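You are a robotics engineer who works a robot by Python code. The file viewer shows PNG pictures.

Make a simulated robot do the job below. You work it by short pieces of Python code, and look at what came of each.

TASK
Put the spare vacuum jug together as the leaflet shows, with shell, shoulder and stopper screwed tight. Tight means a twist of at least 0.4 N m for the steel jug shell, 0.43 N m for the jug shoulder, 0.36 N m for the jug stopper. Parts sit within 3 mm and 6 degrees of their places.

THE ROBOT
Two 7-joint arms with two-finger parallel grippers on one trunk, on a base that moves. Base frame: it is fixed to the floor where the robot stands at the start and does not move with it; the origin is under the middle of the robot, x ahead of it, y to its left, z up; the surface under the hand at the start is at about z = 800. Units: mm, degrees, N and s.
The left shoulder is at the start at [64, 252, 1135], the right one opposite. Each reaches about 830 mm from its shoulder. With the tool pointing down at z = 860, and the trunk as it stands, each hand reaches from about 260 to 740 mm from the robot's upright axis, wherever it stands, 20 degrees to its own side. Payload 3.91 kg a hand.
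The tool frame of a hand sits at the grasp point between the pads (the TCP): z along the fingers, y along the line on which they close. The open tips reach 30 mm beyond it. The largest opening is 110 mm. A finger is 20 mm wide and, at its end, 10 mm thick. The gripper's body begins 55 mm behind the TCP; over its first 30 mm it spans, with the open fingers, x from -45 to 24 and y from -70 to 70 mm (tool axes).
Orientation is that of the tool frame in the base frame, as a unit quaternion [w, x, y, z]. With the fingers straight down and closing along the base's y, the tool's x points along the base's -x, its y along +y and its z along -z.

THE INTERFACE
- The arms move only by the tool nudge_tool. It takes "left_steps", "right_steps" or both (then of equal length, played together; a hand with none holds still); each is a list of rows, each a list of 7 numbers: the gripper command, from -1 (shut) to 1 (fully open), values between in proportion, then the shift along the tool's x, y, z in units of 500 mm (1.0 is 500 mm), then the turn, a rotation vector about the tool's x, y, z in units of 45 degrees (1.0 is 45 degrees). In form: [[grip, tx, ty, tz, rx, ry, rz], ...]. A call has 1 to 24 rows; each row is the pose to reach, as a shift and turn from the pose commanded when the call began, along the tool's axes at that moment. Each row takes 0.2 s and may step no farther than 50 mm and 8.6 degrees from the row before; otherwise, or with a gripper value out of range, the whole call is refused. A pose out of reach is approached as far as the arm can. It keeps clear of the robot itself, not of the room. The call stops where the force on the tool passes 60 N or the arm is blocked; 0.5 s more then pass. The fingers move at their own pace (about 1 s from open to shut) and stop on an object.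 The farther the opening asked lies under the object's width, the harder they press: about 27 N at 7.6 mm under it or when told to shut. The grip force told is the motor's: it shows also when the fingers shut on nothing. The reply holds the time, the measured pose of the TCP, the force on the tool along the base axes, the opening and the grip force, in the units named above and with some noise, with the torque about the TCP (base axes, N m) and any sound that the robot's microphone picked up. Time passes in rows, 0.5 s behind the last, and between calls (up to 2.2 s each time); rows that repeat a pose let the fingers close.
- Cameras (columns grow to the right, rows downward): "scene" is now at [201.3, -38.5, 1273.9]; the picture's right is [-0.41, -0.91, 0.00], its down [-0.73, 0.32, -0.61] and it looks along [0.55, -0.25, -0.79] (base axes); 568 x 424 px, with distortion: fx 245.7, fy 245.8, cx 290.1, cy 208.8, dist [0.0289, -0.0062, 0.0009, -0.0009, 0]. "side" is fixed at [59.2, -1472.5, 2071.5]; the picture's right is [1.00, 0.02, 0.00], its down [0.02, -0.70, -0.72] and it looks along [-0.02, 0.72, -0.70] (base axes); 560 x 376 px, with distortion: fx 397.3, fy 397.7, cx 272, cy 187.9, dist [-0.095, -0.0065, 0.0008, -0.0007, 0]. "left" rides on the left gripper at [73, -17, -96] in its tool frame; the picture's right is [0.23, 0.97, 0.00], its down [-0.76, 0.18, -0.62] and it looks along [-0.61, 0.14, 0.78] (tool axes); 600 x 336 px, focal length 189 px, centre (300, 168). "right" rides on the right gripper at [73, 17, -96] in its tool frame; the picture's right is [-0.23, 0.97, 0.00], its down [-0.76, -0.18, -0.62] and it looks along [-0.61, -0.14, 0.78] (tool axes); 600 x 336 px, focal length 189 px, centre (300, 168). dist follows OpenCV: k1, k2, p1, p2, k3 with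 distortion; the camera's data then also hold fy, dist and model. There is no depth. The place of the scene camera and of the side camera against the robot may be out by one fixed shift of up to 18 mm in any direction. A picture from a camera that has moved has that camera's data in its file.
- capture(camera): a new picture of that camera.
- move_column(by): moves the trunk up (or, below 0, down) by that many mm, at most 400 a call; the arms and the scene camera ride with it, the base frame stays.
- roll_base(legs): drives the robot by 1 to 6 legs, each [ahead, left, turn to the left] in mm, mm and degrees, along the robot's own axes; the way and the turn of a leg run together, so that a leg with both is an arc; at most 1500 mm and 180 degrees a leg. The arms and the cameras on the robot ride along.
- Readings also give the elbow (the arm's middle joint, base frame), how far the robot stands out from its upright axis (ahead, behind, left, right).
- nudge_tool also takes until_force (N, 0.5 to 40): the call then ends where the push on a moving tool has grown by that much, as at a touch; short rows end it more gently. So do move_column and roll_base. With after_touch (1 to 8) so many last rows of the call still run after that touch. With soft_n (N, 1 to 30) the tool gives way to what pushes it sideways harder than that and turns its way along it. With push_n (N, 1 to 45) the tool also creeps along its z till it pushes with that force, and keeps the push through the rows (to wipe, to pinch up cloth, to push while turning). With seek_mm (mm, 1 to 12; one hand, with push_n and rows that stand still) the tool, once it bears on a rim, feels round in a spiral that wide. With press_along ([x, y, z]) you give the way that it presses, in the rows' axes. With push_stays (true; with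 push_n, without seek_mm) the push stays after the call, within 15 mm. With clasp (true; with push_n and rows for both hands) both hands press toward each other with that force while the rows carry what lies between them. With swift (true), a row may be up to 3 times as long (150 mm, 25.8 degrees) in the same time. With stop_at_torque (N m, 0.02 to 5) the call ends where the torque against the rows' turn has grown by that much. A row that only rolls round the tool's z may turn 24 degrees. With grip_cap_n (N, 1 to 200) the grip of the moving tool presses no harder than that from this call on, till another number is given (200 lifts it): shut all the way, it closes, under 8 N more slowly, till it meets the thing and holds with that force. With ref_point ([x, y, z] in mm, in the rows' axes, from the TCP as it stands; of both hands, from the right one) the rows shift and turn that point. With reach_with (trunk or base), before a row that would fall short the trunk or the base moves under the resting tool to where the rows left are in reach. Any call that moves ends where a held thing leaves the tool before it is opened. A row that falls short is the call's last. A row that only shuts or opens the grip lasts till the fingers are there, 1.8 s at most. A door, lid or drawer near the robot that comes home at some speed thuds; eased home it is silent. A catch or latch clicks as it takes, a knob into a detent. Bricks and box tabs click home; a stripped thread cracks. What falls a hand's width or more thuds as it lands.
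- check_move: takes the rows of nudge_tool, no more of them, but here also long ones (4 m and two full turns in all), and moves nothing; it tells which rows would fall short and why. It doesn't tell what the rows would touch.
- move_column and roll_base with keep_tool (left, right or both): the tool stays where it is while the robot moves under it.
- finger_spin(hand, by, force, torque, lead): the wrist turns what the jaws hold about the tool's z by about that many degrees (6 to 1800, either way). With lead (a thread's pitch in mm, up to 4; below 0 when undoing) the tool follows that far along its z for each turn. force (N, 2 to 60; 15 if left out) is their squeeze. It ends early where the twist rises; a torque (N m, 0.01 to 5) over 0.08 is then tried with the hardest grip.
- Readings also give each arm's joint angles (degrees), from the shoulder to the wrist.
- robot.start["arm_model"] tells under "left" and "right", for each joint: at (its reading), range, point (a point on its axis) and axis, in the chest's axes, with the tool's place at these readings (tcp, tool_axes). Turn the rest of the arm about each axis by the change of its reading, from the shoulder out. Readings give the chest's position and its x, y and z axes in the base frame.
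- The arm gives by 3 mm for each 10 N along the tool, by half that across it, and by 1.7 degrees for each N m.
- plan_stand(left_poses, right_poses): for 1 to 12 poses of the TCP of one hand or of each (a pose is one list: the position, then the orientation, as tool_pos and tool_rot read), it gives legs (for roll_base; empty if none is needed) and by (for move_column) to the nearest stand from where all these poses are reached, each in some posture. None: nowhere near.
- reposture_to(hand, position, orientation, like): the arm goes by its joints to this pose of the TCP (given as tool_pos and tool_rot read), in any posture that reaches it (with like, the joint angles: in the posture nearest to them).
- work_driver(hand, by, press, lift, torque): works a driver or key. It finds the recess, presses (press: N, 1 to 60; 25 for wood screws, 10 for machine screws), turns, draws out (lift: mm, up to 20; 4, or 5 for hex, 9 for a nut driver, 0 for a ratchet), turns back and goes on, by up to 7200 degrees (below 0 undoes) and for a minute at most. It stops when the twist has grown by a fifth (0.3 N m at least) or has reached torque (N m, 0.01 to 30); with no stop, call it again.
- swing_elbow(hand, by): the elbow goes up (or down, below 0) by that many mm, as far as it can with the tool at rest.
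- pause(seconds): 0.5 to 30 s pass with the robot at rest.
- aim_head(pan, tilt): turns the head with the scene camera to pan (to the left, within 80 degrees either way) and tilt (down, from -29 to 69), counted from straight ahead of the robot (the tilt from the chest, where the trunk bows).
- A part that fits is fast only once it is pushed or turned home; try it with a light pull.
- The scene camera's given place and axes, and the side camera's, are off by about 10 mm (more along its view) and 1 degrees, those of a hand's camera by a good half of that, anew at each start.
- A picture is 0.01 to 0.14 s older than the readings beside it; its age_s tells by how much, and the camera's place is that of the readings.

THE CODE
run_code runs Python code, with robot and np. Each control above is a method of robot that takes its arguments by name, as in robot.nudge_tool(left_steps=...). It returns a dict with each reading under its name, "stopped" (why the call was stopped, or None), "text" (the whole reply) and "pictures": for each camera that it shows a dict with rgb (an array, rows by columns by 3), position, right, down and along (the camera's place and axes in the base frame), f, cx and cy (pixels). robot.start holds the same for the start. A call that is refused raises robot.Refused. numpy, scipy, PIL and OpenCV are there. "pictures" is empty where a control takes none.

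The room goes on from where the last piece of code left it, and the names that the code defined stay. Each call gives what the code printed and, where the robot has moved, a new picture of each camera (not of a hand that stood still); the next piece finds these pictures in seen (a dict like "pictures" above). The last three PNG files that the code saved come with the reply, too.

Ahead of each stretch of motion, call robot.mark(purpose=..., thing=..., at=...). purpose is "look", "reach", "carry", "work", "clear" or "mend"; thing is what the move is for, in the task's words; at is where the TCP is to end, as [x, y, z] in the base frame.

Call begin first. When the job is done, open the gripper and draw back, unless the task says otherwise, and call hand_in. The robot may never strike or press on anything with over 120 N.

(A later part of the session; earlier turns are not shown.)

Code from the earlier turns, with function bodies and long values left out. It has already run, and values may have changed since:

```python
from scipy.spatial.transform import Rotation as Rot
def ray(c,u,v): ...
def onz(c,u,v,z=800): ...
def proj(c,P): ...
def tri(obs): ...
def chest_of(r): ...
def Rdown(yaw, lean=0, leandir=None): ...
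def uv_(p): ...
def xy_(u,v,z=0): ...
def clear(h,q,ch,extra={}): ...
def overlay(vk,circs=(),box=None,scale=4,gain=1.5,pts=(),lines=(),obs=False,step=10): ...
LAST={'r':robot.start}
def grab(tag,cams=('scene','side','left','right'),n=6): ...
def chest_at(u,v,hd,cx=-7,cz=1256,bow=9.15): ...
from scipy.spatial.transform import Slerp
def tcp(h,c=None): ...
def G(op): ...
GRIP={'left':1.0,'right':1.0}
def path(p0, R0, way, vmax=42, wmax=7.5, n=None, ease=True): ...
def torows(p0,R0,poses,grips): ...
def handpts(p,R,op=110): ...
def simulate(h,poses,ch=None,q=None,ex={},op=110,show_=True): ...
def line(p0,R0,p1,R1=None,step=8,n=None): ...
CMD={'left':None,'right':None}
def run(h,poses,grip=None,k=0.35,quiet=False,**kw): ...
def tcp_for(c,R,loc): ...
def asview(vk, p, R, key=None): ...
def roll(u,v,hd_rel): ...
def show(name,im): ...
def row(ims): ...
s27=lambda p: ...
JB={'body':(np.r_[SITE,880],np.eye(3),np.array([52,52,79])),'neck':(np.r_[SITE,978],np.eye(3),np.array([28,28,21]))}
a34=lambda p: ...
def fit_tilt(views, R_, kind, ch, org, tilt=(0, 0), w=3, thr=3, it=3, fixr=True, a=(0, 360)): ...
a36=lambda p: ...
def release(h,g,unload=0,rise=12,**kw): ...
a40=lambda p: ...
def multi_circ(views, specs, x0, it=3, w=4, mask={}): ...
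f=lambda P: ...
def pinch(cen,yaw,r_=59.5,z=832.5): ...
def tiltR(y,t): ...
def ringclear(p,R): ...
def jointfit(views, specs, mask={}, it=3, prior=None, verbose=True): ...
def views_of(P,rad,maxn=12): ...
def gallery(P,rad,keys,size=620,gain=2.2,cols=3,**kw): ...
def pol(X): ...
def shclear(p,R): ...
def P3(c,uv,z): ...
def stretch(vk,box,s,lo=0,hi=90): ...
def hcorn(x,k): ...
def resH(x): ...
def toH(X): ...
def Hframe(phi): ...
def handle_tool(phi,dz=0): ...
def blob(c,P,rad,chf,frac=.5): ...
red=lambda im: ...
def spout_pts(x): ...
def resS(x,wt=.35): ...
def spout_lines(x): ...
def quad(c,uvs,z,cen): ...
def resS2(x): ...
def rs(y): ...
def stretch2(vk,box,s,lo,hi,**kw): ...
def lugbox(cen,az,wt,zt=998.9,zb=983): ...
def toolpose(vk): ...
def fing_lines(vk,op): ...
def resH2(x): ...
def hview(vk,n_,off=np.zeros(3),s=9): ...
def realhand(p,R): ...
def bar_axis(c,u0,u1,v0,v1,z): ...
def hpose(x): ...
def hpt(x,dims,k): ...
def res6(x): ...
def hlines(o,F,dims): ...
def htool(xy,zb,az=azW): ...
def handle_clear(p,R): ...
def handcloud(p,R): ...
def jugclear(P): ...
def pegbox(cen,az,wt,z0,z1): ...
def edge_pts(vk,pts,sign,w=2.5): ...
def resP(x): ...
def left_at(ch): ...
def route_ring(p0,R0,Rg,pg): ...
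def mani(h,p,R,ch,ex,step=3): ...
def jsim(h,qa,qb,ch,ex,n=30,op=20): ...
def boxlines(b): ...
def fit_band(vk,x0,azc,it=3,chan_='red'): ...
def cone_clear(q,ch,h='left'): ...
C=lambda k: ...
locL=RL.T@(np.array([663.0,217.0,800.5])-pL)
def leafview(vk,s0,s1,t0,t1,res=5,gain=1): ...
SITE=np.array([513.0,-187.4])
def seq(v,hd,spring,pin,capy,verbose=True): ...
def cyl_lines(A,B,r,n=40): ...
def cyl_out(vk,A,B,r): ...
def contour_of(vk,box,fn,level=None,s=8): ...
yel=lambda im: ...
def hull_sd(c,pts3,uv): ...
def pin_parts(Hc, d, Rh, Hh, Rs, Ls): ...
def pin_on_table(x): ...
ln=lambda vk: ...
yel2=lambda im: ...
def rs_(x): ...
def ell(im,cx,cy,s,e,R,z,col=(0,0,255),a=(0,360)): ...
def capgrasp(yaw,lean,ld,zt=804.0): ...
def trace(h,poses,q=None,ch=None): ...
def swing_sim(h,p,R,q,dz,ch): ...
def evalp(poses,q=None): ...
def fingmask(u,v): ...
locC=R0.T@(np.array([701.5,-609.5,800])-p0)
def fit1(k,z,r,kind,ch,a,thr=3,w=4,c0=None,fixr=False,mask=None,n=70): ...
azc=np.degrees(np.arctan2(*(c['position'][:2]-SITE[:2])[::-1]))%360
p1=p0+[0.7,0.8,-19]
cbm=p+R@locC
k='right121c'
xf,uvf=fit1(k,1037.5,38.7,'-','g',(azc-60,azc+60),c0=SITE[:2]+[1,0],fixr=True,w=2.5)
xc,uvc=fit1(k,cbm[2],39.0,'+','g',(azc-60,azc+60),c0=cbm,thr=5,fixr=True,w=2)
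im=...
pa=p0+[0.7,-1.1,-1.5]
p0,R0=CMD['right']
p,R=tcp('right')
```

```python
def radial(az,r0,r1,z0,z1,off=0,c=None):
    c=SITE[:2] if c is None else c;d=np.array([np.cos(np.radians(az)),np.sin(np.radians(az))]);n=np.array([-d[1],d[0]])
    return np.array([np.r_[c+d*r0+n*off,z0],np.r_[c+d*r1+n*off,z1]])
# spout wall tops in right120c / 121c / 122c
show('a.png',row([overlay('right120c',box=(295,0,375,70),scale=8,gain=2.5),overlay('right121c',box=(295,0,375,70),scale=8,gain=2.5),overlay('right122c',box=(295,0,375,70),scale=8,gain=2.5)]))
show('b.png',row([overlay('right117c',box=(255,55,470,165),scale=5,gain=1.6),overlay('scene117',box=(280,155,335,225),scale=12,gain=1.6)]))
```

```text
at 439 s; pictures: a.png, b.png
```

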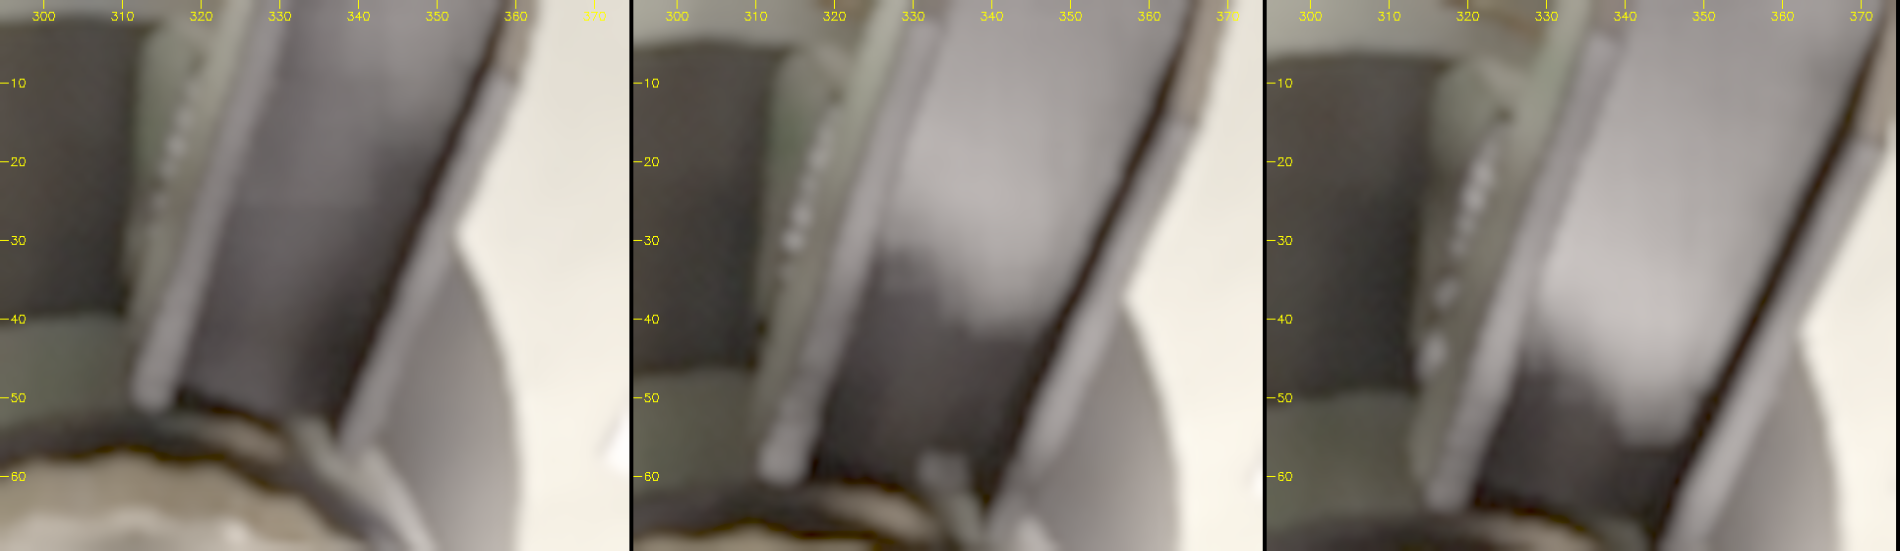

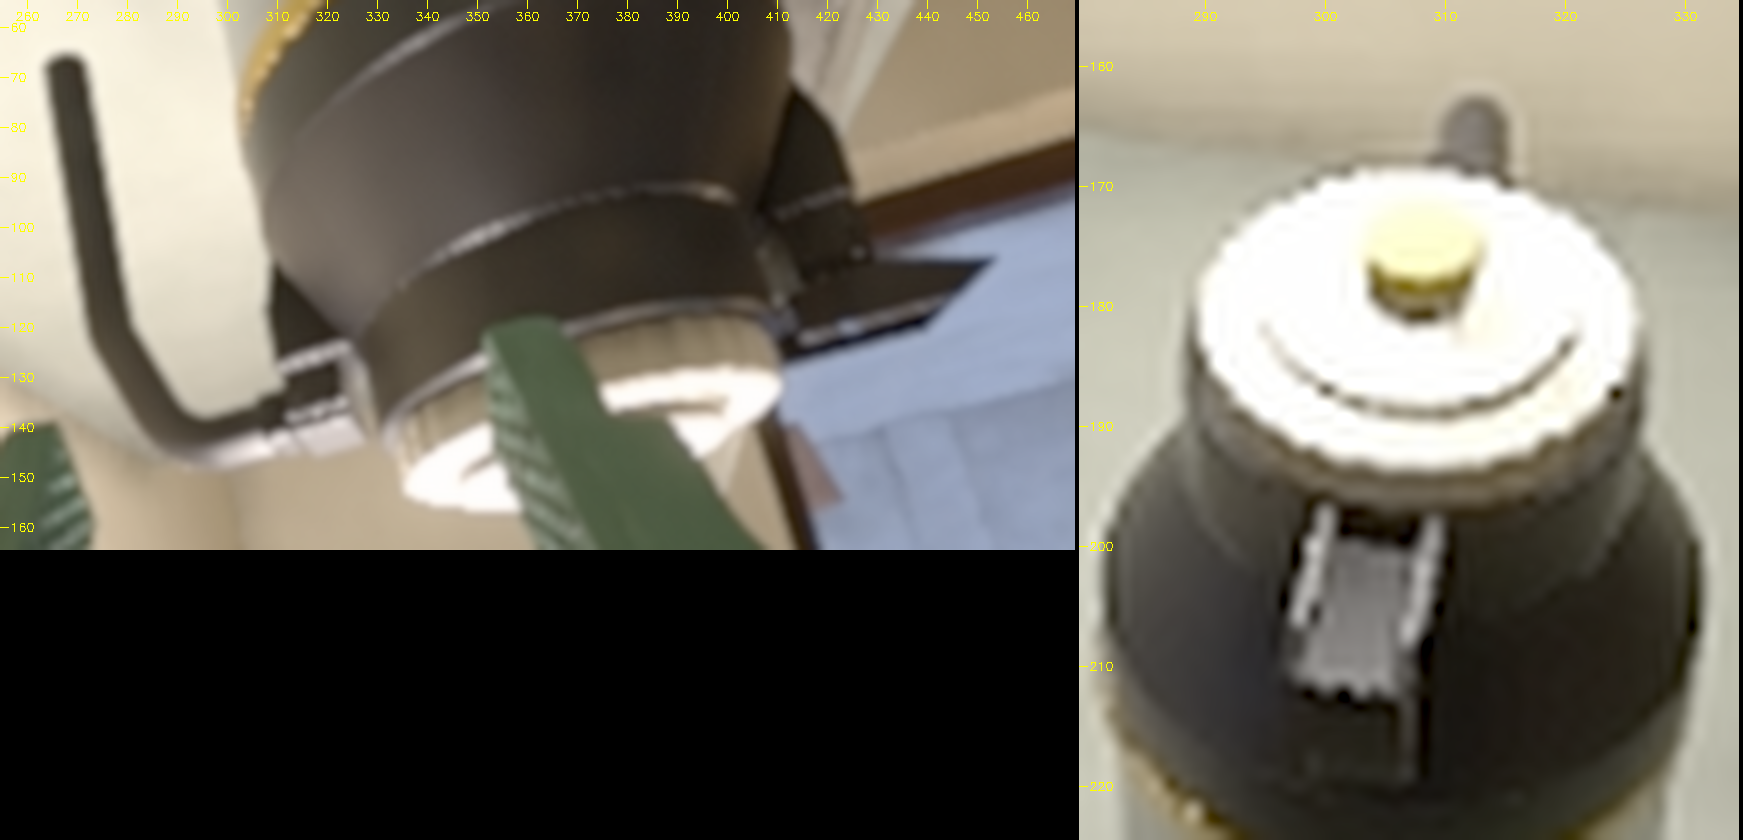

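```python
for k,pts in (('right120c',[(314,49),(328,2),(339,54),(358.5,11)]),('right121c',[(313.3,58),(331.3,3),(342,63),(364,17)]),('right122c',[(317,62),(337,5),(347.5,66),(371,19)])):
    P=np.array([onz(C(k),u,v,1031) for u,v in pts])[:,:2]
    a1=np.degrees(np.arctan2(*(P[1]-P[0])[::-1]));a2=np.degrees(np.arctan2(*(P[3]-P[2])[::-1]))
    m=(P[0]+P[2])/2;print(k,P.round(1).tolist(),round(a1,1),round(a2,1),'mid az',np.degrees(np.arctan2(*(m-[513.5,-187.7])[::-1])).round(1))
c=C('scene117')
Ph=onz(c,312.6,165,1028);Ps=onz(c,302.2,211.5,1021);Pp=onz(c,308,174.7,1054.3)
print(Ph,Ps,Pp,np.degrees(np.arctan2(*(Ph-Ps)[1::-1])))
```

```text
right120c [[468.5, -189.6], [444.0, -186.3], [469.5, -172.0], [445.7, -167.3]] 172.2 168.8 mid az 171.2
right121c [[467.2, -191.3], [441.4, -187.1], [468.0, -173.2], [444.7, -168.6]] 170.9 168.9 mid az 173.2
right122c [[467.3, -190.9], [441.5, -186.7], [467.4, -172.6], [444.5, -168.3]] 170.6 169.2 mid az 172.7
[ 579.63564153 -199.50548859 1028.        ] [ 436.95890663 -175.65446894 1021.        ] [ 513.38725406 -186.63102683 1054.3       ] -9.49028164858447
at 439 s; pictures: none, as the robot has not moved
```

```python
azW=-9.3
print(LAST['r']['time'],LAST['r']['robot x, y, heading'],CMD['right'][0].round(1),GRIP)
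PEG=np.array([513.4,-187.6,1066.])
bx,by,bh=LAST['r']['robot x, y, heading']
def after_roll(p,R,u,v,hd):
    b1=xy_(u,v,0)[:2];dth=(hd-11)-bh;Rr=Rot.from_euler('z',dth,degrees=True).as_matrix()
    return np.r_[b1,0]+Rr@(np.array(p)-[bx,by,0]),Rr@R
Rl=Rdown(azW,22,azW);plv=tcp_for([PEG[0],PEG[1],1059+16],Rl,locL)
ql=np.array(LAST['r']['left_joint angles'],float)
for u,v,hd in ((-285,365,15),(-285,365,20),(-285,365,25),(-285,365,30),(-285,400,20),(-285,400,25)):
    chn=chest_at(u,v,hd);pl0,Rl0=after_roll(*CMD['left'],u,v,hd);Rm=Slerp([0,1],Rot.from_matrix([Rl0,Rl]))
    mid=(pl0+plv)/2;mid[2]=1135
    poses=path(pl0,Rl0,[(mid,Rm(.6).as_matrix()),(plv,Rl)])
    print((u,v,hd),pl0.round(),uv_(pl0).round());q=simulate('left',poses,ch=chn,q=ql,ex=JB,op=20);q=simulate('left',line(plv,Rl,plv-[0,0,17]),ch=chn,q=q,op=20)
```

```text
439.4 [-0.2, -184.4, 36.9] [ 509.7 -189.4 1074.2] {'left': -1, 'right': -1}
(-285, 365, 15) [ 338.  109. 1114.] [ -5. 718.]
rows 10 end q [ 92.   7. -75.  86.  62. -93.  61.] elbow [ 322.  102. 1219.] {'leaflet': (61, 5), 'cabinet': (128, 9), 'wall': (309, 9), 'counter': (278, 9), 'body': (108, 9), 'neck': (35, 9), 'handle': (70, 9), 'spout': (58, 7)}
rows 3 end q [ 91.   7. -76.  86.  61. -92.  61.] elbow [ 321.  103. 1210.] {'leaflet': (105, 2), 'cabinet': (129, 0), 'wall': (309, 0), 'counter': (261, 2)}
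(-285, 365, 20) [ 312.  138. 1114.] [-37. 741.]
rows 11 end q [ 93.   1. -76.  80.  62. -91.  57.] elbow [ 301.   93. 1223.] {'leaflet': (62, 6), 'cabinet': (128, 10), 'wall': (309, 10), 'counter': (278, 10), 'body': (108, 10), 'neck': (35, 10), 'handle': (70, 10), 'spout': (57, 8)}
rows 3 end q [ 91.   1. -77.  80.  61. -90.  57.] elbow [ 300.   94. 1214.] {'leaflet': (105, 2), 'cabinet': (129, 0), 'wall': (309, 0), 'counter': (261, 2)}
(-285, 365, 25) [ 282.  164. 1114.] [-70. 761.]
rows 12 end q [ 94.  -6. -77.  74.  63. -89.  53.] elbow [ 280.   83. 1228.] {'leaflet': (64, 7), 'cabinet': (128, 11), 'wall': (309, 11), 'counter': (278, 11), 'body': (108, 11), 'neck': (35, 11), 'handle': (70, 11), 'spout': (56, 9)}
rows 3 end q [ 92.  -5. -78.  74.  62. -87.  54.] elbow [ 279.   84. 1218.] {'leaflet': (105, 2), 'cabinet': (129, 0), 'wall': (309, 0), 'counter': (261, 2)}
(-285, 365, 30) [ 251.  187. 1114.] [-106.  778.]
rows 13 end q [ 94. -12. -77.  68.  63. -87.  49.] elbow [ 259.   70. 1232.] {'leaflet': (66, 8), 'cabinet': (128, 12), 'wall': (309, 12), 'counter': (278, 12), 'body': (108, 12), 'neck': (35, 12), 'handle': (70, 12), 'spout': (55, 10)}
rows 3 end q [ 93. -12. -78.  68.  62. -85.  49.] elbow [ 259.   71. 1223.] {'leaflet': (105, 2), 'cabinet': (129, 0), 'wall': (309, 0), 'counter': (261, 2)}
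(-285, 400, 20) [ 318.  172. 1114.] [-37. 776.]
rows 12 end q [ 93.  -5. -77.  76.  62. -91.  59.] elbow [ 309.   98. 1227.] {'leaflet': (58, 7), 'cabinet': (128, 11), 'wall': (309, 11), 'counter': (278, 11), 'body': (108, 11), 'neck': (35, 11), 'handle': (70, 11), 'spout': (57, 9)}
rows 3 end q [ 92.  -4. -78.  77.  61. -89.  59.] elbow [ 308.   99. 1218.] {'leaflet': (105, 2), 'cabinet': (129, 0), 'wall': (309, 0), 'counter': (261, 2)}
(-285, 400, 25) [ 289.  198. 1114.] [-70. 796.]
rows 12 end q [ 94. -11. -77.  71.  62. -89.  55.] elbow [ 287.   88. 1231.] {'leaflet': (59, 7), 'cabinet': (128, 11), 'wall': (309, 11), 'counter': (278, 11), 'body': (108, 11), 'neck': (35, 11), 'handle': (70, 11), 'spout': (56, 9)}
rows 3 end q [ 93. -11. -78.  71.  61. -87.  55.] elbow [ 287.   89. 1222.] {'leaflet': (105, 2), 'cabinet': (129, 0), 'wall': (309, 0), 'counter': (261, 2)}
at 439 s; pictures: none, as the robot has not moved
```

```python
for u,v,hd in ((-283,365,35),(-282,365,40),(None,None,48)):
    if u is None: chn=chest_of(LAST['r']);pl0,Rl0=CMD['left']
    else: chn=chest_at(u,v,hd,cx=-13,cz=1258,bow=8.7);pl0,Rl0=after_roll(*CMD['left'],u,v,hd)
    Rm=Slerp([0,1],Rot.from_matrix([Rl0,Rl]))
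    mid=(pl0+plv)/2;mid[2]=1135
    poses=path(pl0,Rl0,[(mid,Rm(.6).as_matrix()),(plv,Rl)])
    print((u,v,hd),pl0.round(),uv_(pl0).round());q=simulate('left',poses,ch=chn,q=ql,ex=JB,op=20);q=simulate('left',line(plv,Rl,plv-[0,0,17]),ch=chn,q=q,op=20)
p0,R0=CMD['left']
rows=torows(p0,R0,poses+line(plv,Rl,plv-[0,0,22]),[-1]*(len(poses)+3))
print(robot.check_move(left_steps=rows)['text'][-900:])
```

```text
(-283, 365, 35) [ 220.  208. 1114.] [-140.  792.]
rows 14 end q [ 94. -18. -77.  61.  64. -84.  44.] elbow [ 235.   52. 1238.] {'leaflet': (68, 9), 'cabinet': (128, 13), 'wall': (309, 13), 'counter': (278, 13), 'body': (108, 13), 'neck': (35, 13), 'handle': (70, 13), 'spout': (55, 11)}
rows 3 end q [ 93. -18. -79.  61.  63. -83.  44.] elbow [ 235.   53. 1228.] {'leaflet': (105, 2), 'cabinet': (129, 0), 'wall': (309, 0), 'counter': (261, 2)}
(-282, 365, 40) [ 186.  225. 1114.] [-177.  803.]
ik short at 13 14.1
rows 14 end q [107. -22. -96.  57.  86. -70.  45.] elbow [ 214.   49. 1295.] {'leaflet': (72, 9), 'cabinet': (131, 13), 'wall': (309, 13), 'counter': (278, 13), 'body': (108, 13), 'neck': (35, 13), 'handle': (70, 13), 'spout': (54, 11)}
ik short at 0 13.7
ik short at 1 13.4
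ik short at 2 13.2
rows 3 end q [104. -22. -95.  57.  83. -70.  45.] elbow [ 216.   50. 1282.] {'leaflet': (105, 2), 'cabinet': (133, 0), 'wall': (309, 0), 'counter': (261, 2)}
(None, None, 48) [ 128.  247. 1114.] [-238.  813.]
ik short at 13 32.0
ik short at 14 88.8
ik short at 15 113.1
rows 16 end q [108. -22. -97.  56.  88. -68.  48.] elbow [ 177.   76. 1301.] {'leaflet': (76, 11), 'cabinet': (149, 15), 'wall': (309, 15), 'counter': (278, 15), 'body': (108, 15), 'neck': (35, 15), 'handle': (70, 15), 'spout': (53, 13)}
ik short at 0 113.7
ik short at 1 114.0
ik short at 2 113.8
rows 3 end q [ 107.  -22. -100.   57.   88.  -66.   49.] elbow [ 178.   77. 1293.] {'leaflet': (75, 2), 'cabinet': (150, 0), 'wall': (309, 0), 'counter': (261, 2)}
left hand would fall short: row 14, 15, 16, 17, 18, 19 (row 14: the arm would meet the robot's body; short by 40.0 mm and 1.0 degrees; no clear posture reaches the last pose from here; it does with the base 0.0 mm ahead and -100.0 to the left; it does with the tool turned by [-23.0, -18.0, -8.0] degrees about the base axes; with reach_with the robot looks for a place from which the rows are in reach)
at 439 s; pictures: scene, side
```

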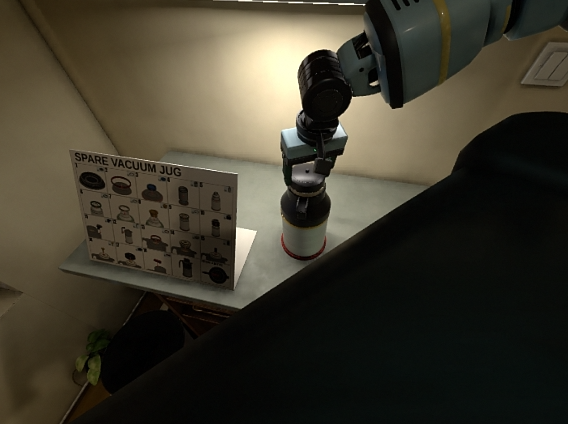

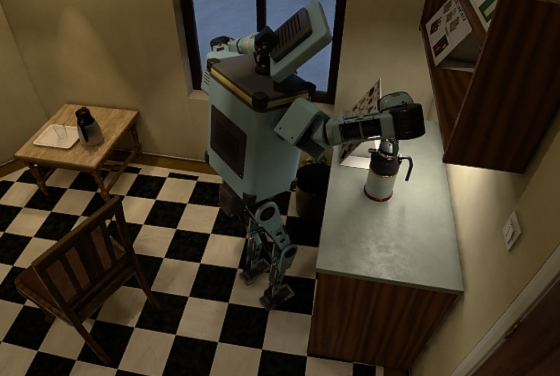

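```python
p0,R0=CMD['right'];qnow=np.array(LAST['r']['right_joint angles'],float);ch=chest_of(LAST['r'])
ST=(-287,365,22)
for off,dy in (((-20,-5,48),0),((-40,-10,48),15),((-30,0,50),30),((-10,10,50),30)):
    R1=Rot.from_euler('z',dy,degrees=True).as_matrix()@R0;p1=p0+off
    poses=path(p0,R0,[(p0+[-2,0,24],R0),(p1,R1)],vmax=20)
    q=simulate('right',poses,ex=JB,op=100)
    pa,Ra=after_roll(p1,R1,*ST);asview('right123',pa,Ra,key='tmp');c=C('tmp')
    cls=[]
    for t in np.linspace(0,1,7):
        chn=chest_at(-281+(ST[0]+281)*t,365,48+(ST[2]-48)*t,cx=-13,cz=1258,bow=8.7);cls.append(int(clear('right',q,chn,{})['cabinet']))
    print(off,dy,pa.round(),'peg px',proj(c,PEG).round(),'cam',(c['position']-PEG).round(),cls)
```

```text
rows 5 end q [-30. 125.  38. 126.  96. -67.  77.] elbow [ 429. -501. 1402.] {'leaflet': (88, 0), 'cabinet': (45, 0), 'wall': (268, 0), 'counter': (251, 0), 'body': (81, 0), 'neck': (9, 0), 'handle': (46, 0), 'spout': (36, 0)}
(-20, -5, 48) 0 [ 430. -406. 1122.] peg px [[574. 114.]] cam [-170. -202.  128.] [50, 70, 84, 95, 108, 117, 128]
rows 5 end q [-29. 122.  39. 130.  95. -66.  64.] elbow [ 426. -519. 1392.] {'leaflet': (88, 0), 'cabinet': (45, 0), 'wall': (268, 0), 'counter': (254, 0), 'body': (84, 0), 'neck': (12, 0), 'handle': (48, 0), 'spout': (38, 0)}
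(-40, -10, 48) 15 [ 410. -402. 1122.] peg px [[487. 172.]] cam [-192. -221.  128.] [51, 72, 94, 106, 121, 135, 146]
rows 7 end q [-31. 121.  40. 127.  98. -65.  45.] elbow [ 429. -519. 1386.] {'leaflet': (88, 0), 'cabinet': (45, 0), 'wall': (268, 0), 'counter': (253, 0), 'body': (83, 0), 'neck': (11, 0), 'handle': (48, 0), 'spout': (37, 0)}
(-30, 0, 50) 30 [ 424. -398. 1124.] peg px [[441. 189.]] cam [-174. -239.  130.] [47, 68, 82, 94, 108, 118, 129]
rows 7 end q [-33. 123.  41. 122.  99. -64.  42.] elbow [ 434. -507. 1388.] {'leaflet': (88, 0), 'cabinet': (45, 0), 'wall': (265, 4), 'counter': (253, 0), 'body': (83, 0), 'neck': (11, 0), 'handle': (48, 0), 'spout': (37, 0)}
(-10, 10, 50) 30 [ 446. -397. 1124.] peg px [[454. 180.]] cam [-152. -239.  130.] [45, 59, 68, 79, 88, 96, 107]
at 439 s; pictures: none, as the robot has not moved
```

```python
R1=Rot.from_euler('z',10,degrees=True).as_matrix()@R0;p1=p0+[-20,-3,50]
pa,Ra=after_roll(p1,R1,*ST);asview('right123',pa,Ra,key='tmp');print(proj(C('tmp'),PEG))
robot.mark(purpose='clear',thing='black jug cap',at=p1.round(0).tolist())
poses=[(p0,R0)]*2+path(p0,R0,[(p0+[-2,0,24],R0),(p1,R1)],vmax=20)
r=run('right',poses,G(96))
grab('124',('right','scene'),10);asview('right124',*CMD['right'],key='right124c')
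tips=handpts(*CMD['right'],96);print('lowest point',np.min(np.array(tips)[:,2]))
show('a.png',row([overlay('right124c',box=(220,0,420,200),scale=5,gain=1.3),overlay('scene124',box=(266,130,346,215),scale=11,gain=1.3)]))
```

```text
[[522.41120687 146.00652932]]
t 441.4 right tcp [ 489.2 -190.5 1124.9] err [-0.6  1.9  0.7] [ 0.3 -0.2  0. ] rd-cam [ 0.3 -0.5  0. ]
  F [-0.2, -0.2, 0.1] T [0.04, -0.01, -0.02] open 96.1 grip 0.0 q [-30, 124, 39, 126, 96, -66, 66] elbow [431, -505, 1400]
  | right joints allow a turn about the tool's z of: [110.0, -240.0]
lowest point 1092.5422449674836
at 441 s; pictures: scene, right, side, a.png
```

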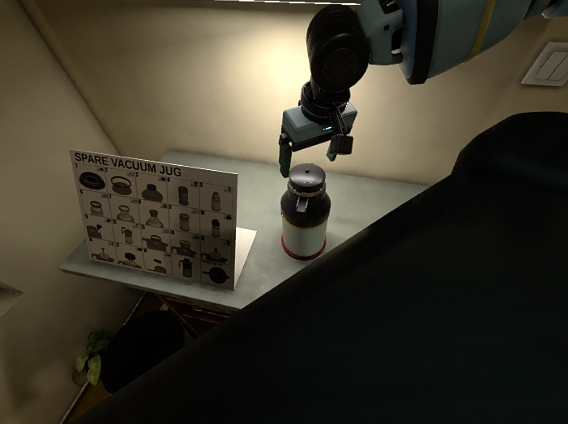

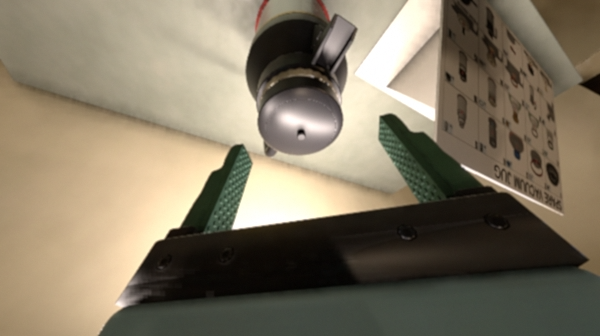

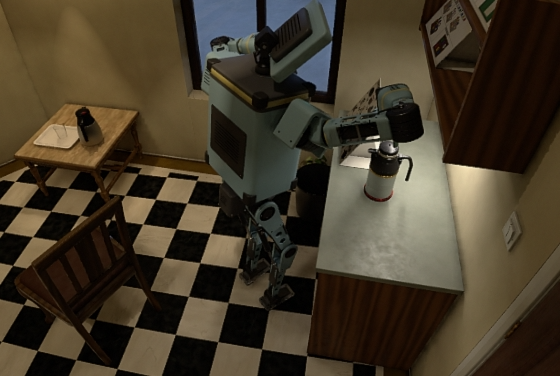

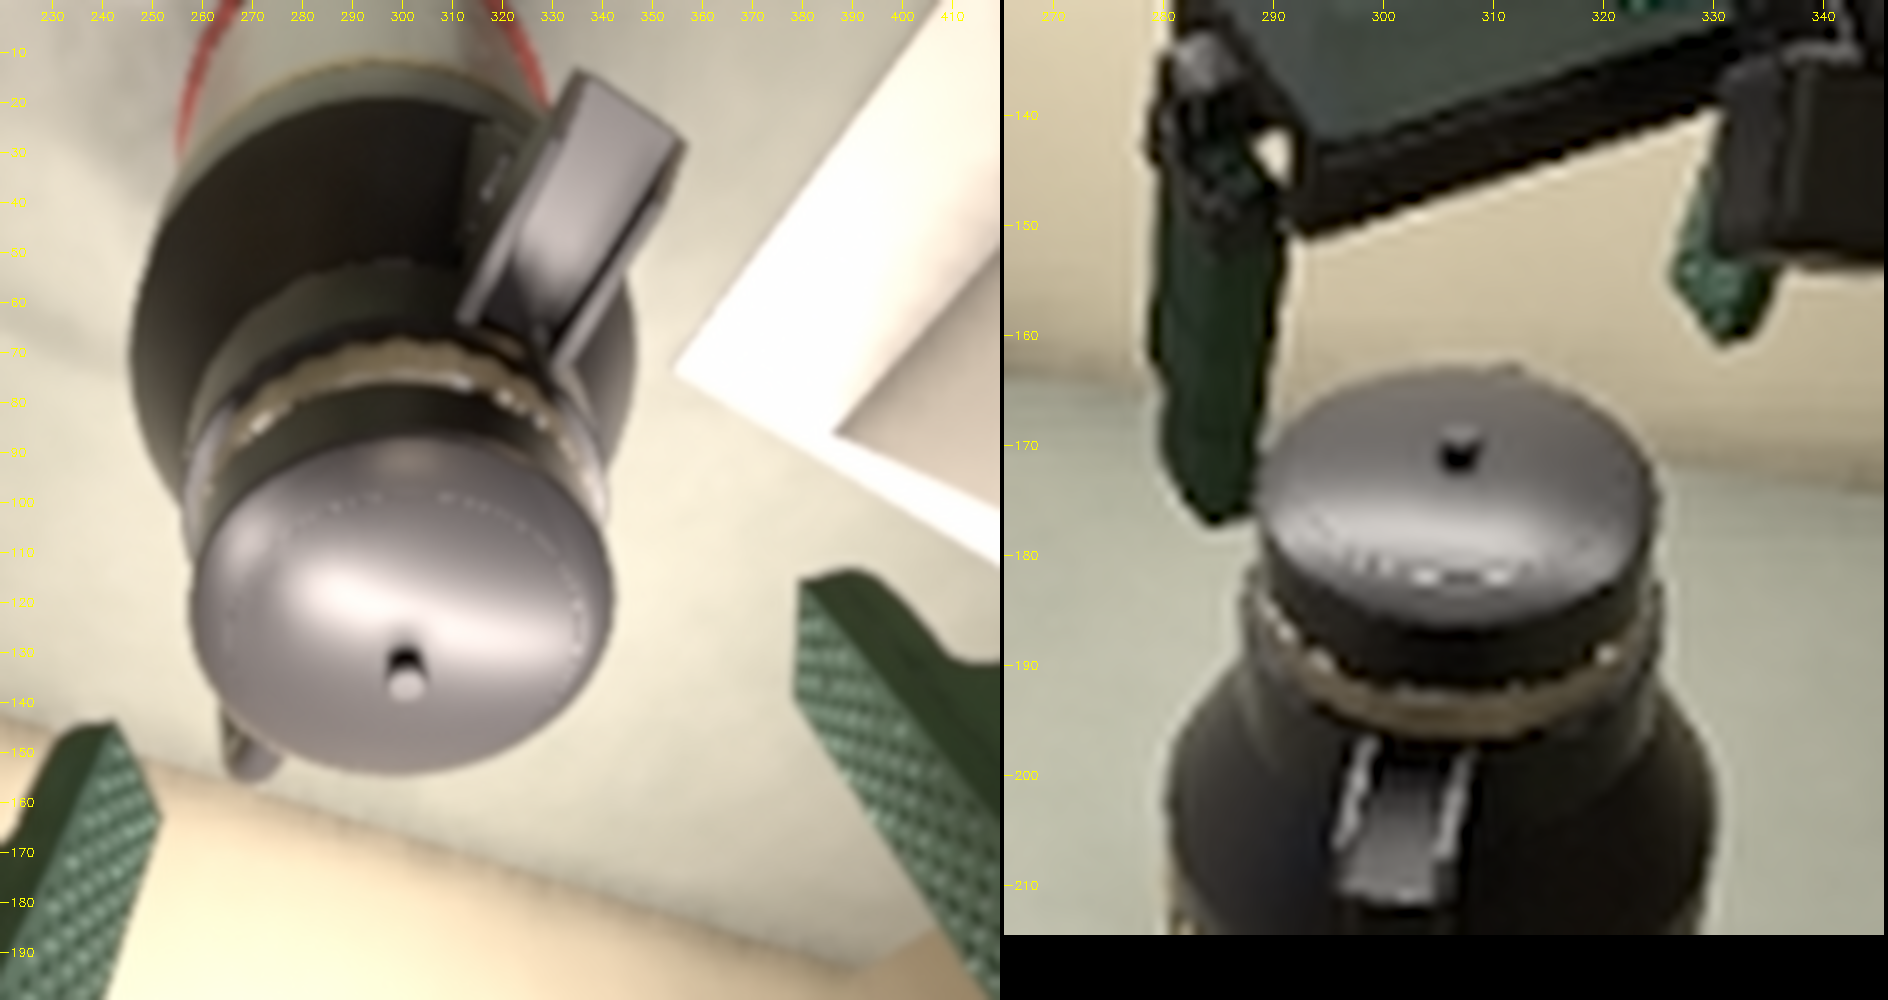

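```python
robot.mark(purpose='carry',thing='red thumb lever',at=(plv-[0,0,16]).round(0).tolist())
r=roll(*ST)
print(r['text'])
grab('125',('right','scene','left'),10)
show('a.png',row([overlay('left125',scale=2,gain=1.2,step=50,pts=[PEG])]))
show('b.png',gallery(PEG,60,['right125','scene125','left125'],pts=[PEG]))
```

```text
rolled None [-9.5, -184.4, 10.8] [-290.  363.] {'left': array([ 300.,  146., 1114.]), 'right': array([ 433., -407., 1123.])}
time: 443.3
left_tool_pos: [300.4, 145.4, 1114.9]
left_tool_rot: [0.189, 0.071, 0.979, -0.015]
left_ft_force: [0.0, 0.1, 0.3]
left_wrist_torque: [0.02, -0.04, 0.02]
left_opening: 18.9
left_grip_force: 26.8
left_joint angles: [81.2, 68.5, -62.9, 136.0, 77.7, -86.8, 45.8]
left_elbow: [36.0, 385.5, 1226.4]
right_tool_pos: [433.3, -406.3, 1123.5]
right_tool_rot: [0.114, -0.033, 0.993, 0.001]
right_ft_force: [-0.1, 0.5, 0.4]
right_wrist_torque: [-0.01, 0.0, -0.01]
right_opening: 96.1
right_grip_force: 0.0
right_joint angles: [-30.0, 124.2, 38.8, 125.5, 96.2, -65.6, 66.1]
right_elbow: [239.9, -664.3, 1399.0]
trunk travel left (down, up): [-508.0, 6.0]
robot x, y, heading: [-9.5, -184.4, 10.8]
stands out: [424.0, 280.0, 622.0, 595.0]
chest position: [-20.0, -186.7, 1258.6]
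chest axes: [[0.9708, 0.1885, -0.1482], [-0.1906, 0.9817, -0.0002], [0.1454, 0.0284, 0.989]]
head pan, tilt: [-35.0, 48.1]
stops so far: 1
at 443 s; pictures: scene, right, left, side, a.png, b.png
```

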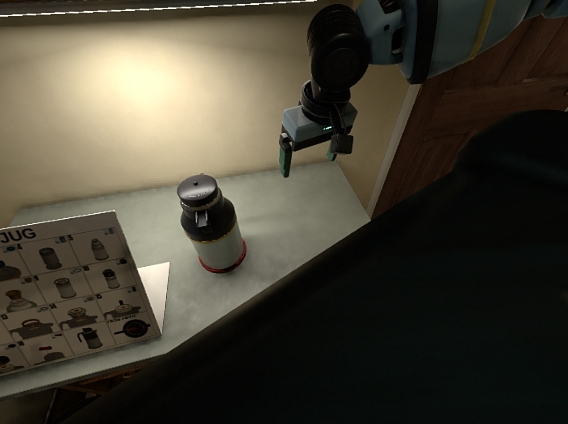

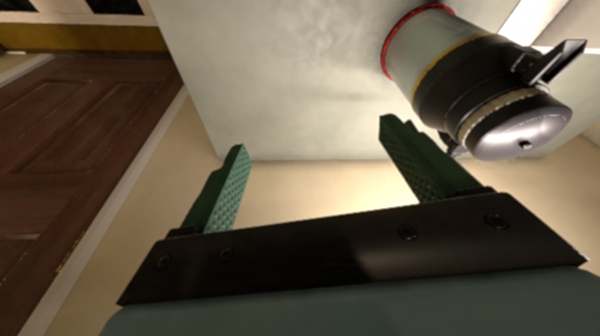

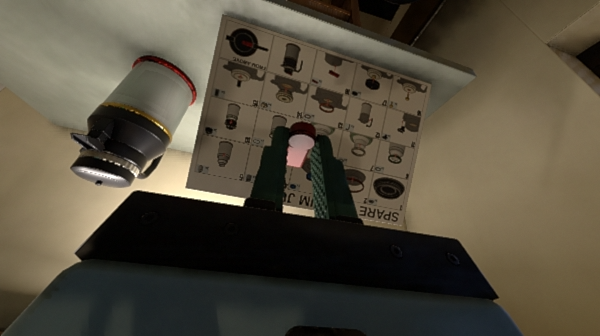

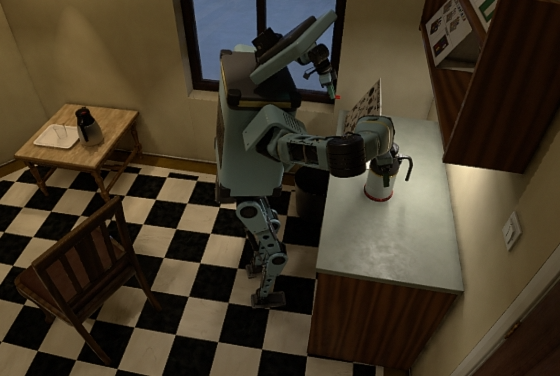

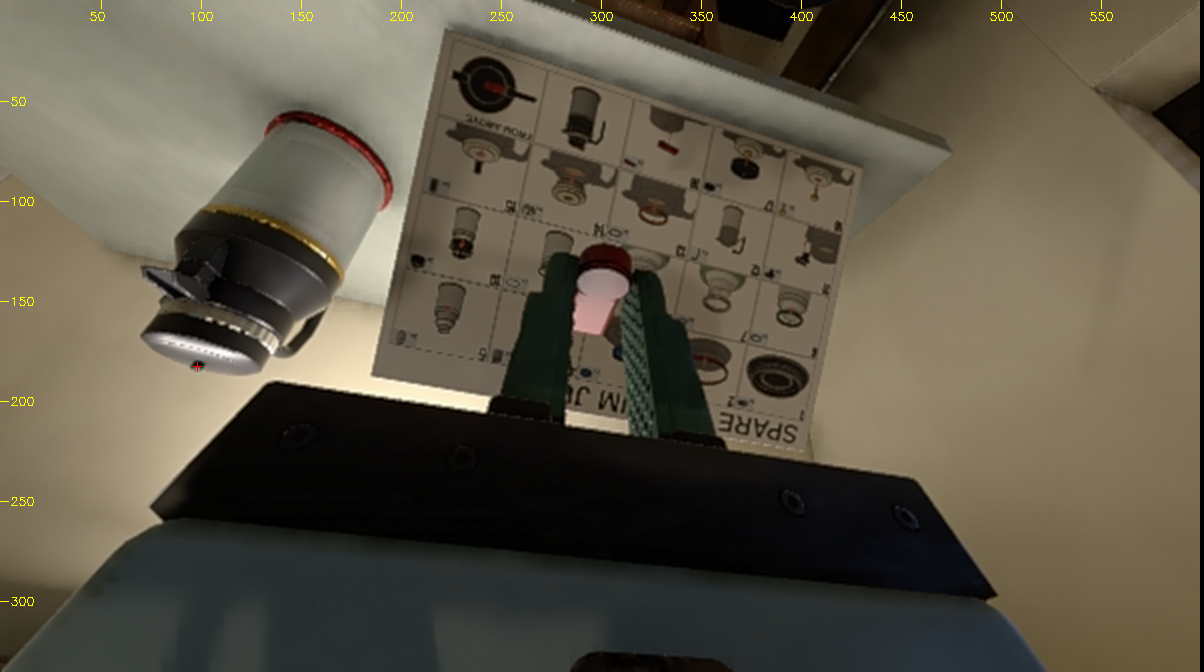

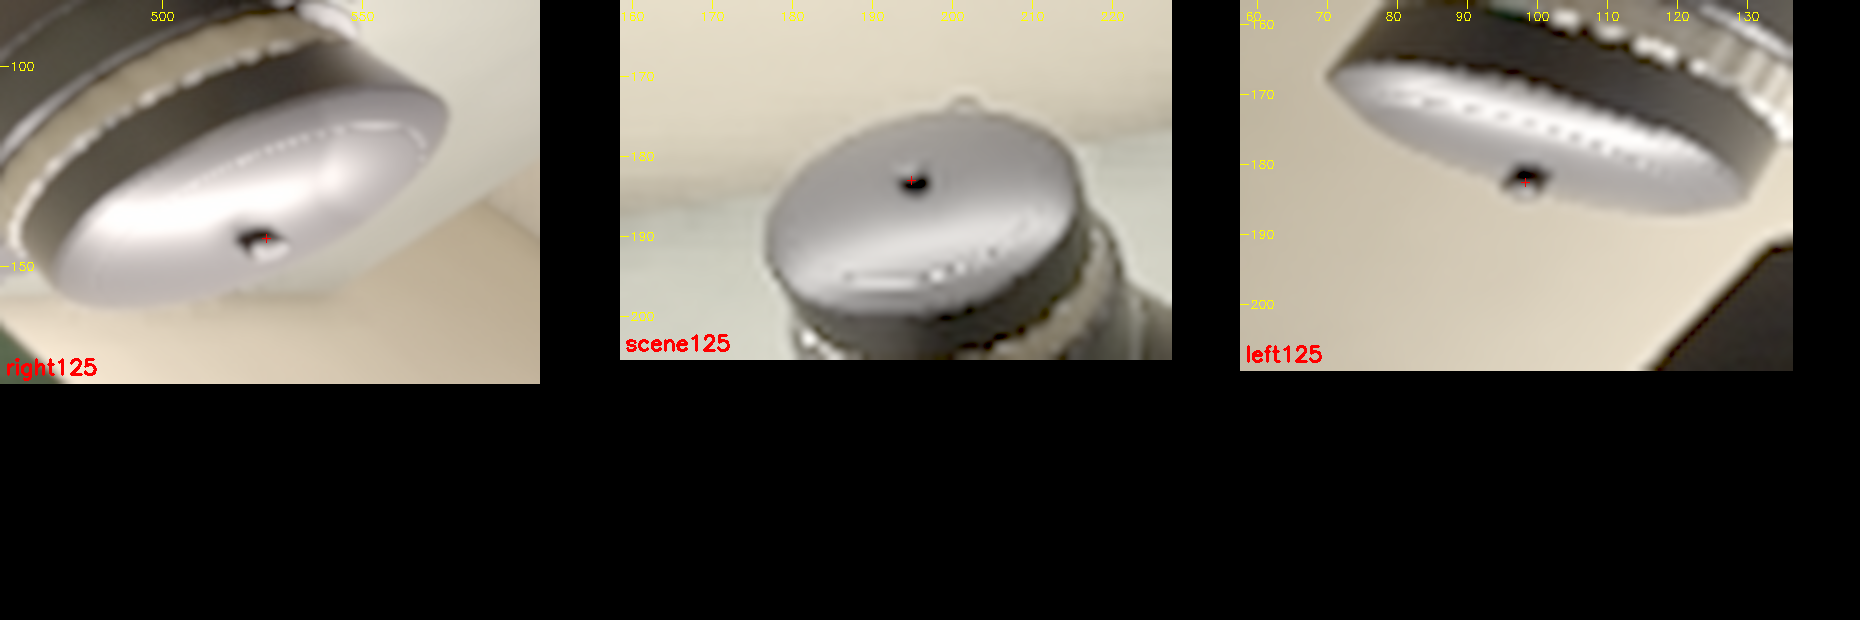

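```python
def on_axis(c,u,v,xy):
    o=c['position'];d=ray(c,u,v);t=((np.array(xy)-o[:2])@d[:2])/(d[:2]@d[:2]);P=o+t*d;return P
print(on_axis(C('right124c'),300.8,136,[513.3,-187.7]),on_axis(C('right122c'),313,165.5,[513.3,-187.7]),on_axis(C('right125'),526.3,145.5,[513.3,-187.7]),on_axis(C('left125'),98,184.3,[513.3,-187.7]))
print(tri([(C('right125'),526.3,145.5),(C('left125'),98,184.3),(C('right124c'),300.8,136)]))
c=C('right122c');cbm=CMD['right'][0]
ax=np.array([513.3,-187.7])
ims=[stretch2('right122c',(295,145,330,180),24,0,255,circs=[(*ax,1068,3.3),(*ax,1062,3.3)])]
# lever model in the left tool frame
Rl=Rdown(azW,22,azW)
def lever_lines(p,R,loc=None,Rref=None,tail=38):
    loc=locL if loc is None else loc;Rref=Rl if Rref is None else Rref
    d=np.array([np.cos(np.radians(azW)),np.sin(np.radians(azW)),0]);n=np.array([-d[1],d[0],0]);z=np.array([0,0,1.])
    t=np.linspace(0,2*np.pi,40);L=[np.outer(np.cos(t),d)*9.5+np.outer(np.sin(t),n)*9.5+z*h for h in(0,10)]
    L.append(np.array([d*5+n*8.5,d*tail+n*8.5,d*tail-n*8.5,d*5-n*8.5])+z*9)
    return [p+(R@(loc[:,None]+Rref.T@x.T)).T for x in L]
asview('left125',*CMD['left'],key='left125c')
ims.append(stretch2('left125c',(275,112,330,172),14,0,230,lines=lever_lines(*CMD['left'])))
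show('a.png',row(ims));print(locL)
```

```text
[ 513.5943957  -188.45306495 1069.23871405] [ 513.42322618 -188.15597363 1069.67435343] [ 514.28719502 -188.47921807 1068.24415091] [ 514.12047476 -186.91583423 1068.73676642]
(array([ 514.77019462, -187.95622196, 1068.12923571]), [np.float64(0.20042637115649395), np.float64(0.4103546495871623), np.float64(0.21767653169853624)])
[ 8.34787446  0.8041333  33.81049744]
at 443 s; pictures: a.png
```

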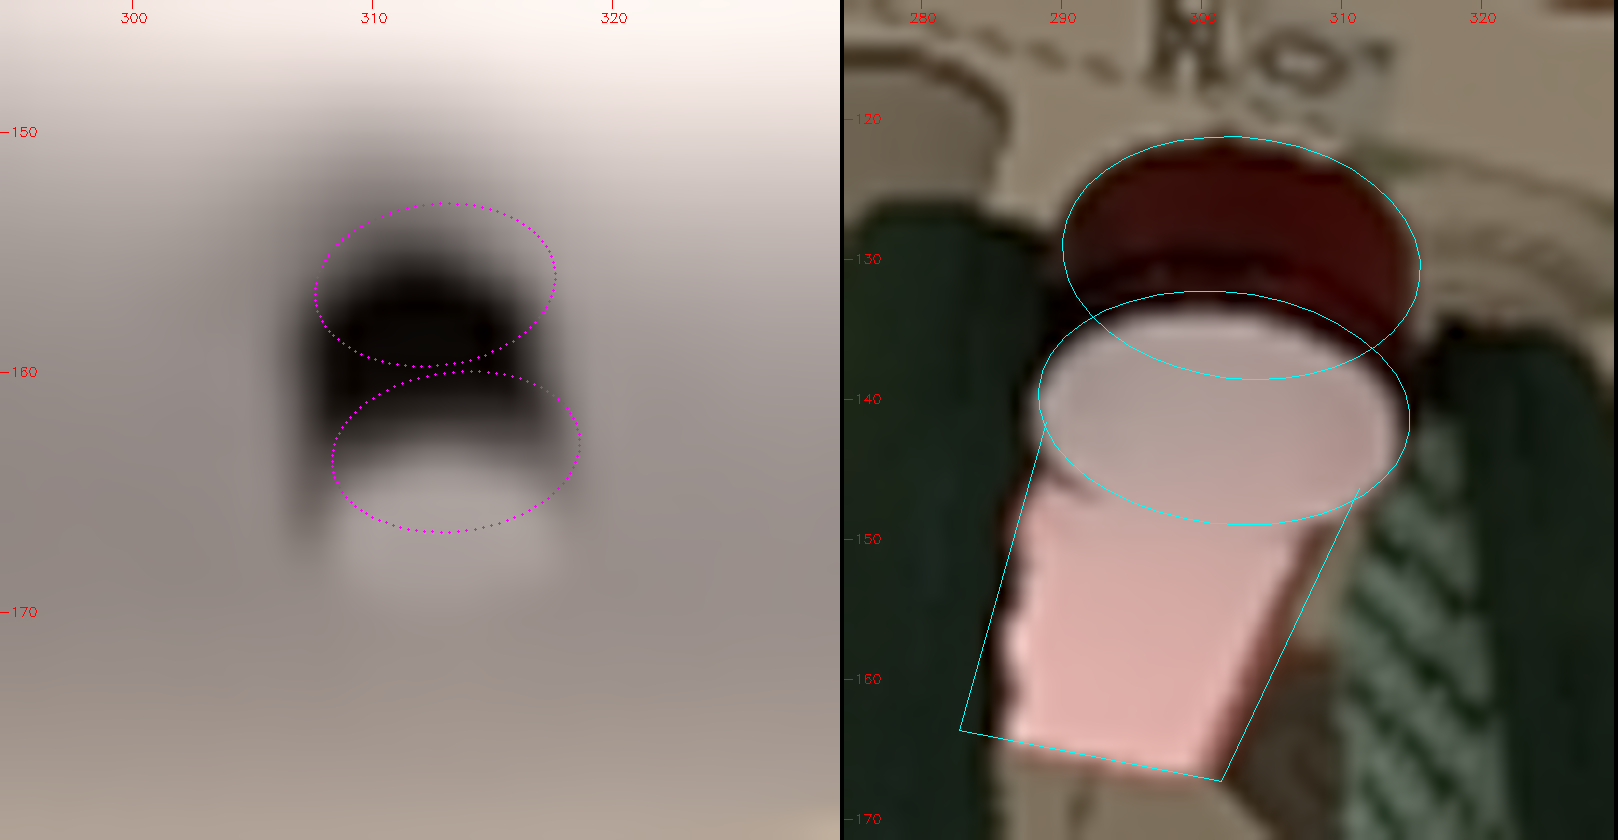

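```python
PEG=np.array([514.0,-187.9,1069.])
p0,R0=CMD['left'];Rm=Slerp([0,1],Rot.from_matrix([R0,Rl]))
plv=tcp_for(PEG+[0,0,14],Rl,locL)
mid=p0+(plv-p0)*[.5,.55,.5];mid[2]=1132
poses=path(p0,R0,[(mid,Rm(.6).as_matrix()),(plv,Rl)],vmax=40)
q=simulate('left',poses,ex=JB,op=20)
hb=np.array([p+R@locL for p,R in poses]);print(np.c_[np.hypot(*(hb[:,:2]-PEG[:2]).T),hb[:,2]].round().tolist())
ck=robot.check_move(left_steps=torows(p0,R0,poses+line(plv,Rl,plv-[0,0,24]),[-1]*(len(poses)+3)))['text'];print(ck[-400:])
if 'fall short' not in ck or 'no row' in ck:
    r=run('left',poses)
    grab('126',('right','scene','left'),14);asview('left126',*CMD['left'],key='left126c')
    p,R=CMD['left'];print('hub',p+R@locL)
    show('a.png',row([stretch2('left126c',(265,90,340,172),11,0,255,lines=lever_lines(p,R),circs=[(*PEG,3.5)]),overlay('right126',box=(490,115,580,190),scale=11,gain=1.1)]))
```

```text
rows 12 end q [ 93.  -3. -76.  75.  63. -90.  54.] elbow [ 284.   84. 1232.] {'leaflet': (69, 7), 'cabinet': (126, 11), 'wall': (308, 11), 'counter': (286, 11), 'body': (116, 11), 'neck': (43, 11), 'handle': (77, 11), 'spout': (61, 9)}
[[372.0, 1083.0], [335.0, 1088.0], [299.0, 1092.0], [262.0, 1095.0], [225.0, 1097.0], [188.0, 1098.0], [151.0, 1097.0], [114.0, 1095.0], [77.0, 1093.0], [40.0, 1089.0], [13.0, 1085.0], [0.0, 1083.0]]
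every row is in reach
t 446.1 left tcp [ 507.9 -190.8 1117.7] err [-1.2 -2.9  0.3] [-0.1 -0.1  0.1] rd-cam [ 0.5 -0.   1.3]
  F [-0.3, 0.3, -0.4] T [0.03, -0.03, -0.01] open 18.9 grip 26.9 q [93, -3, -75, 75, 62, -90, 54] elbow [281, 79, 1231]
  | left joints allow a turn about the tool's z of: [230.0, -140.0]
hub [ 513.62009209 -188.92225604 1083.09843973]
at 446 s; pictures: scene, left, side, a.png
```

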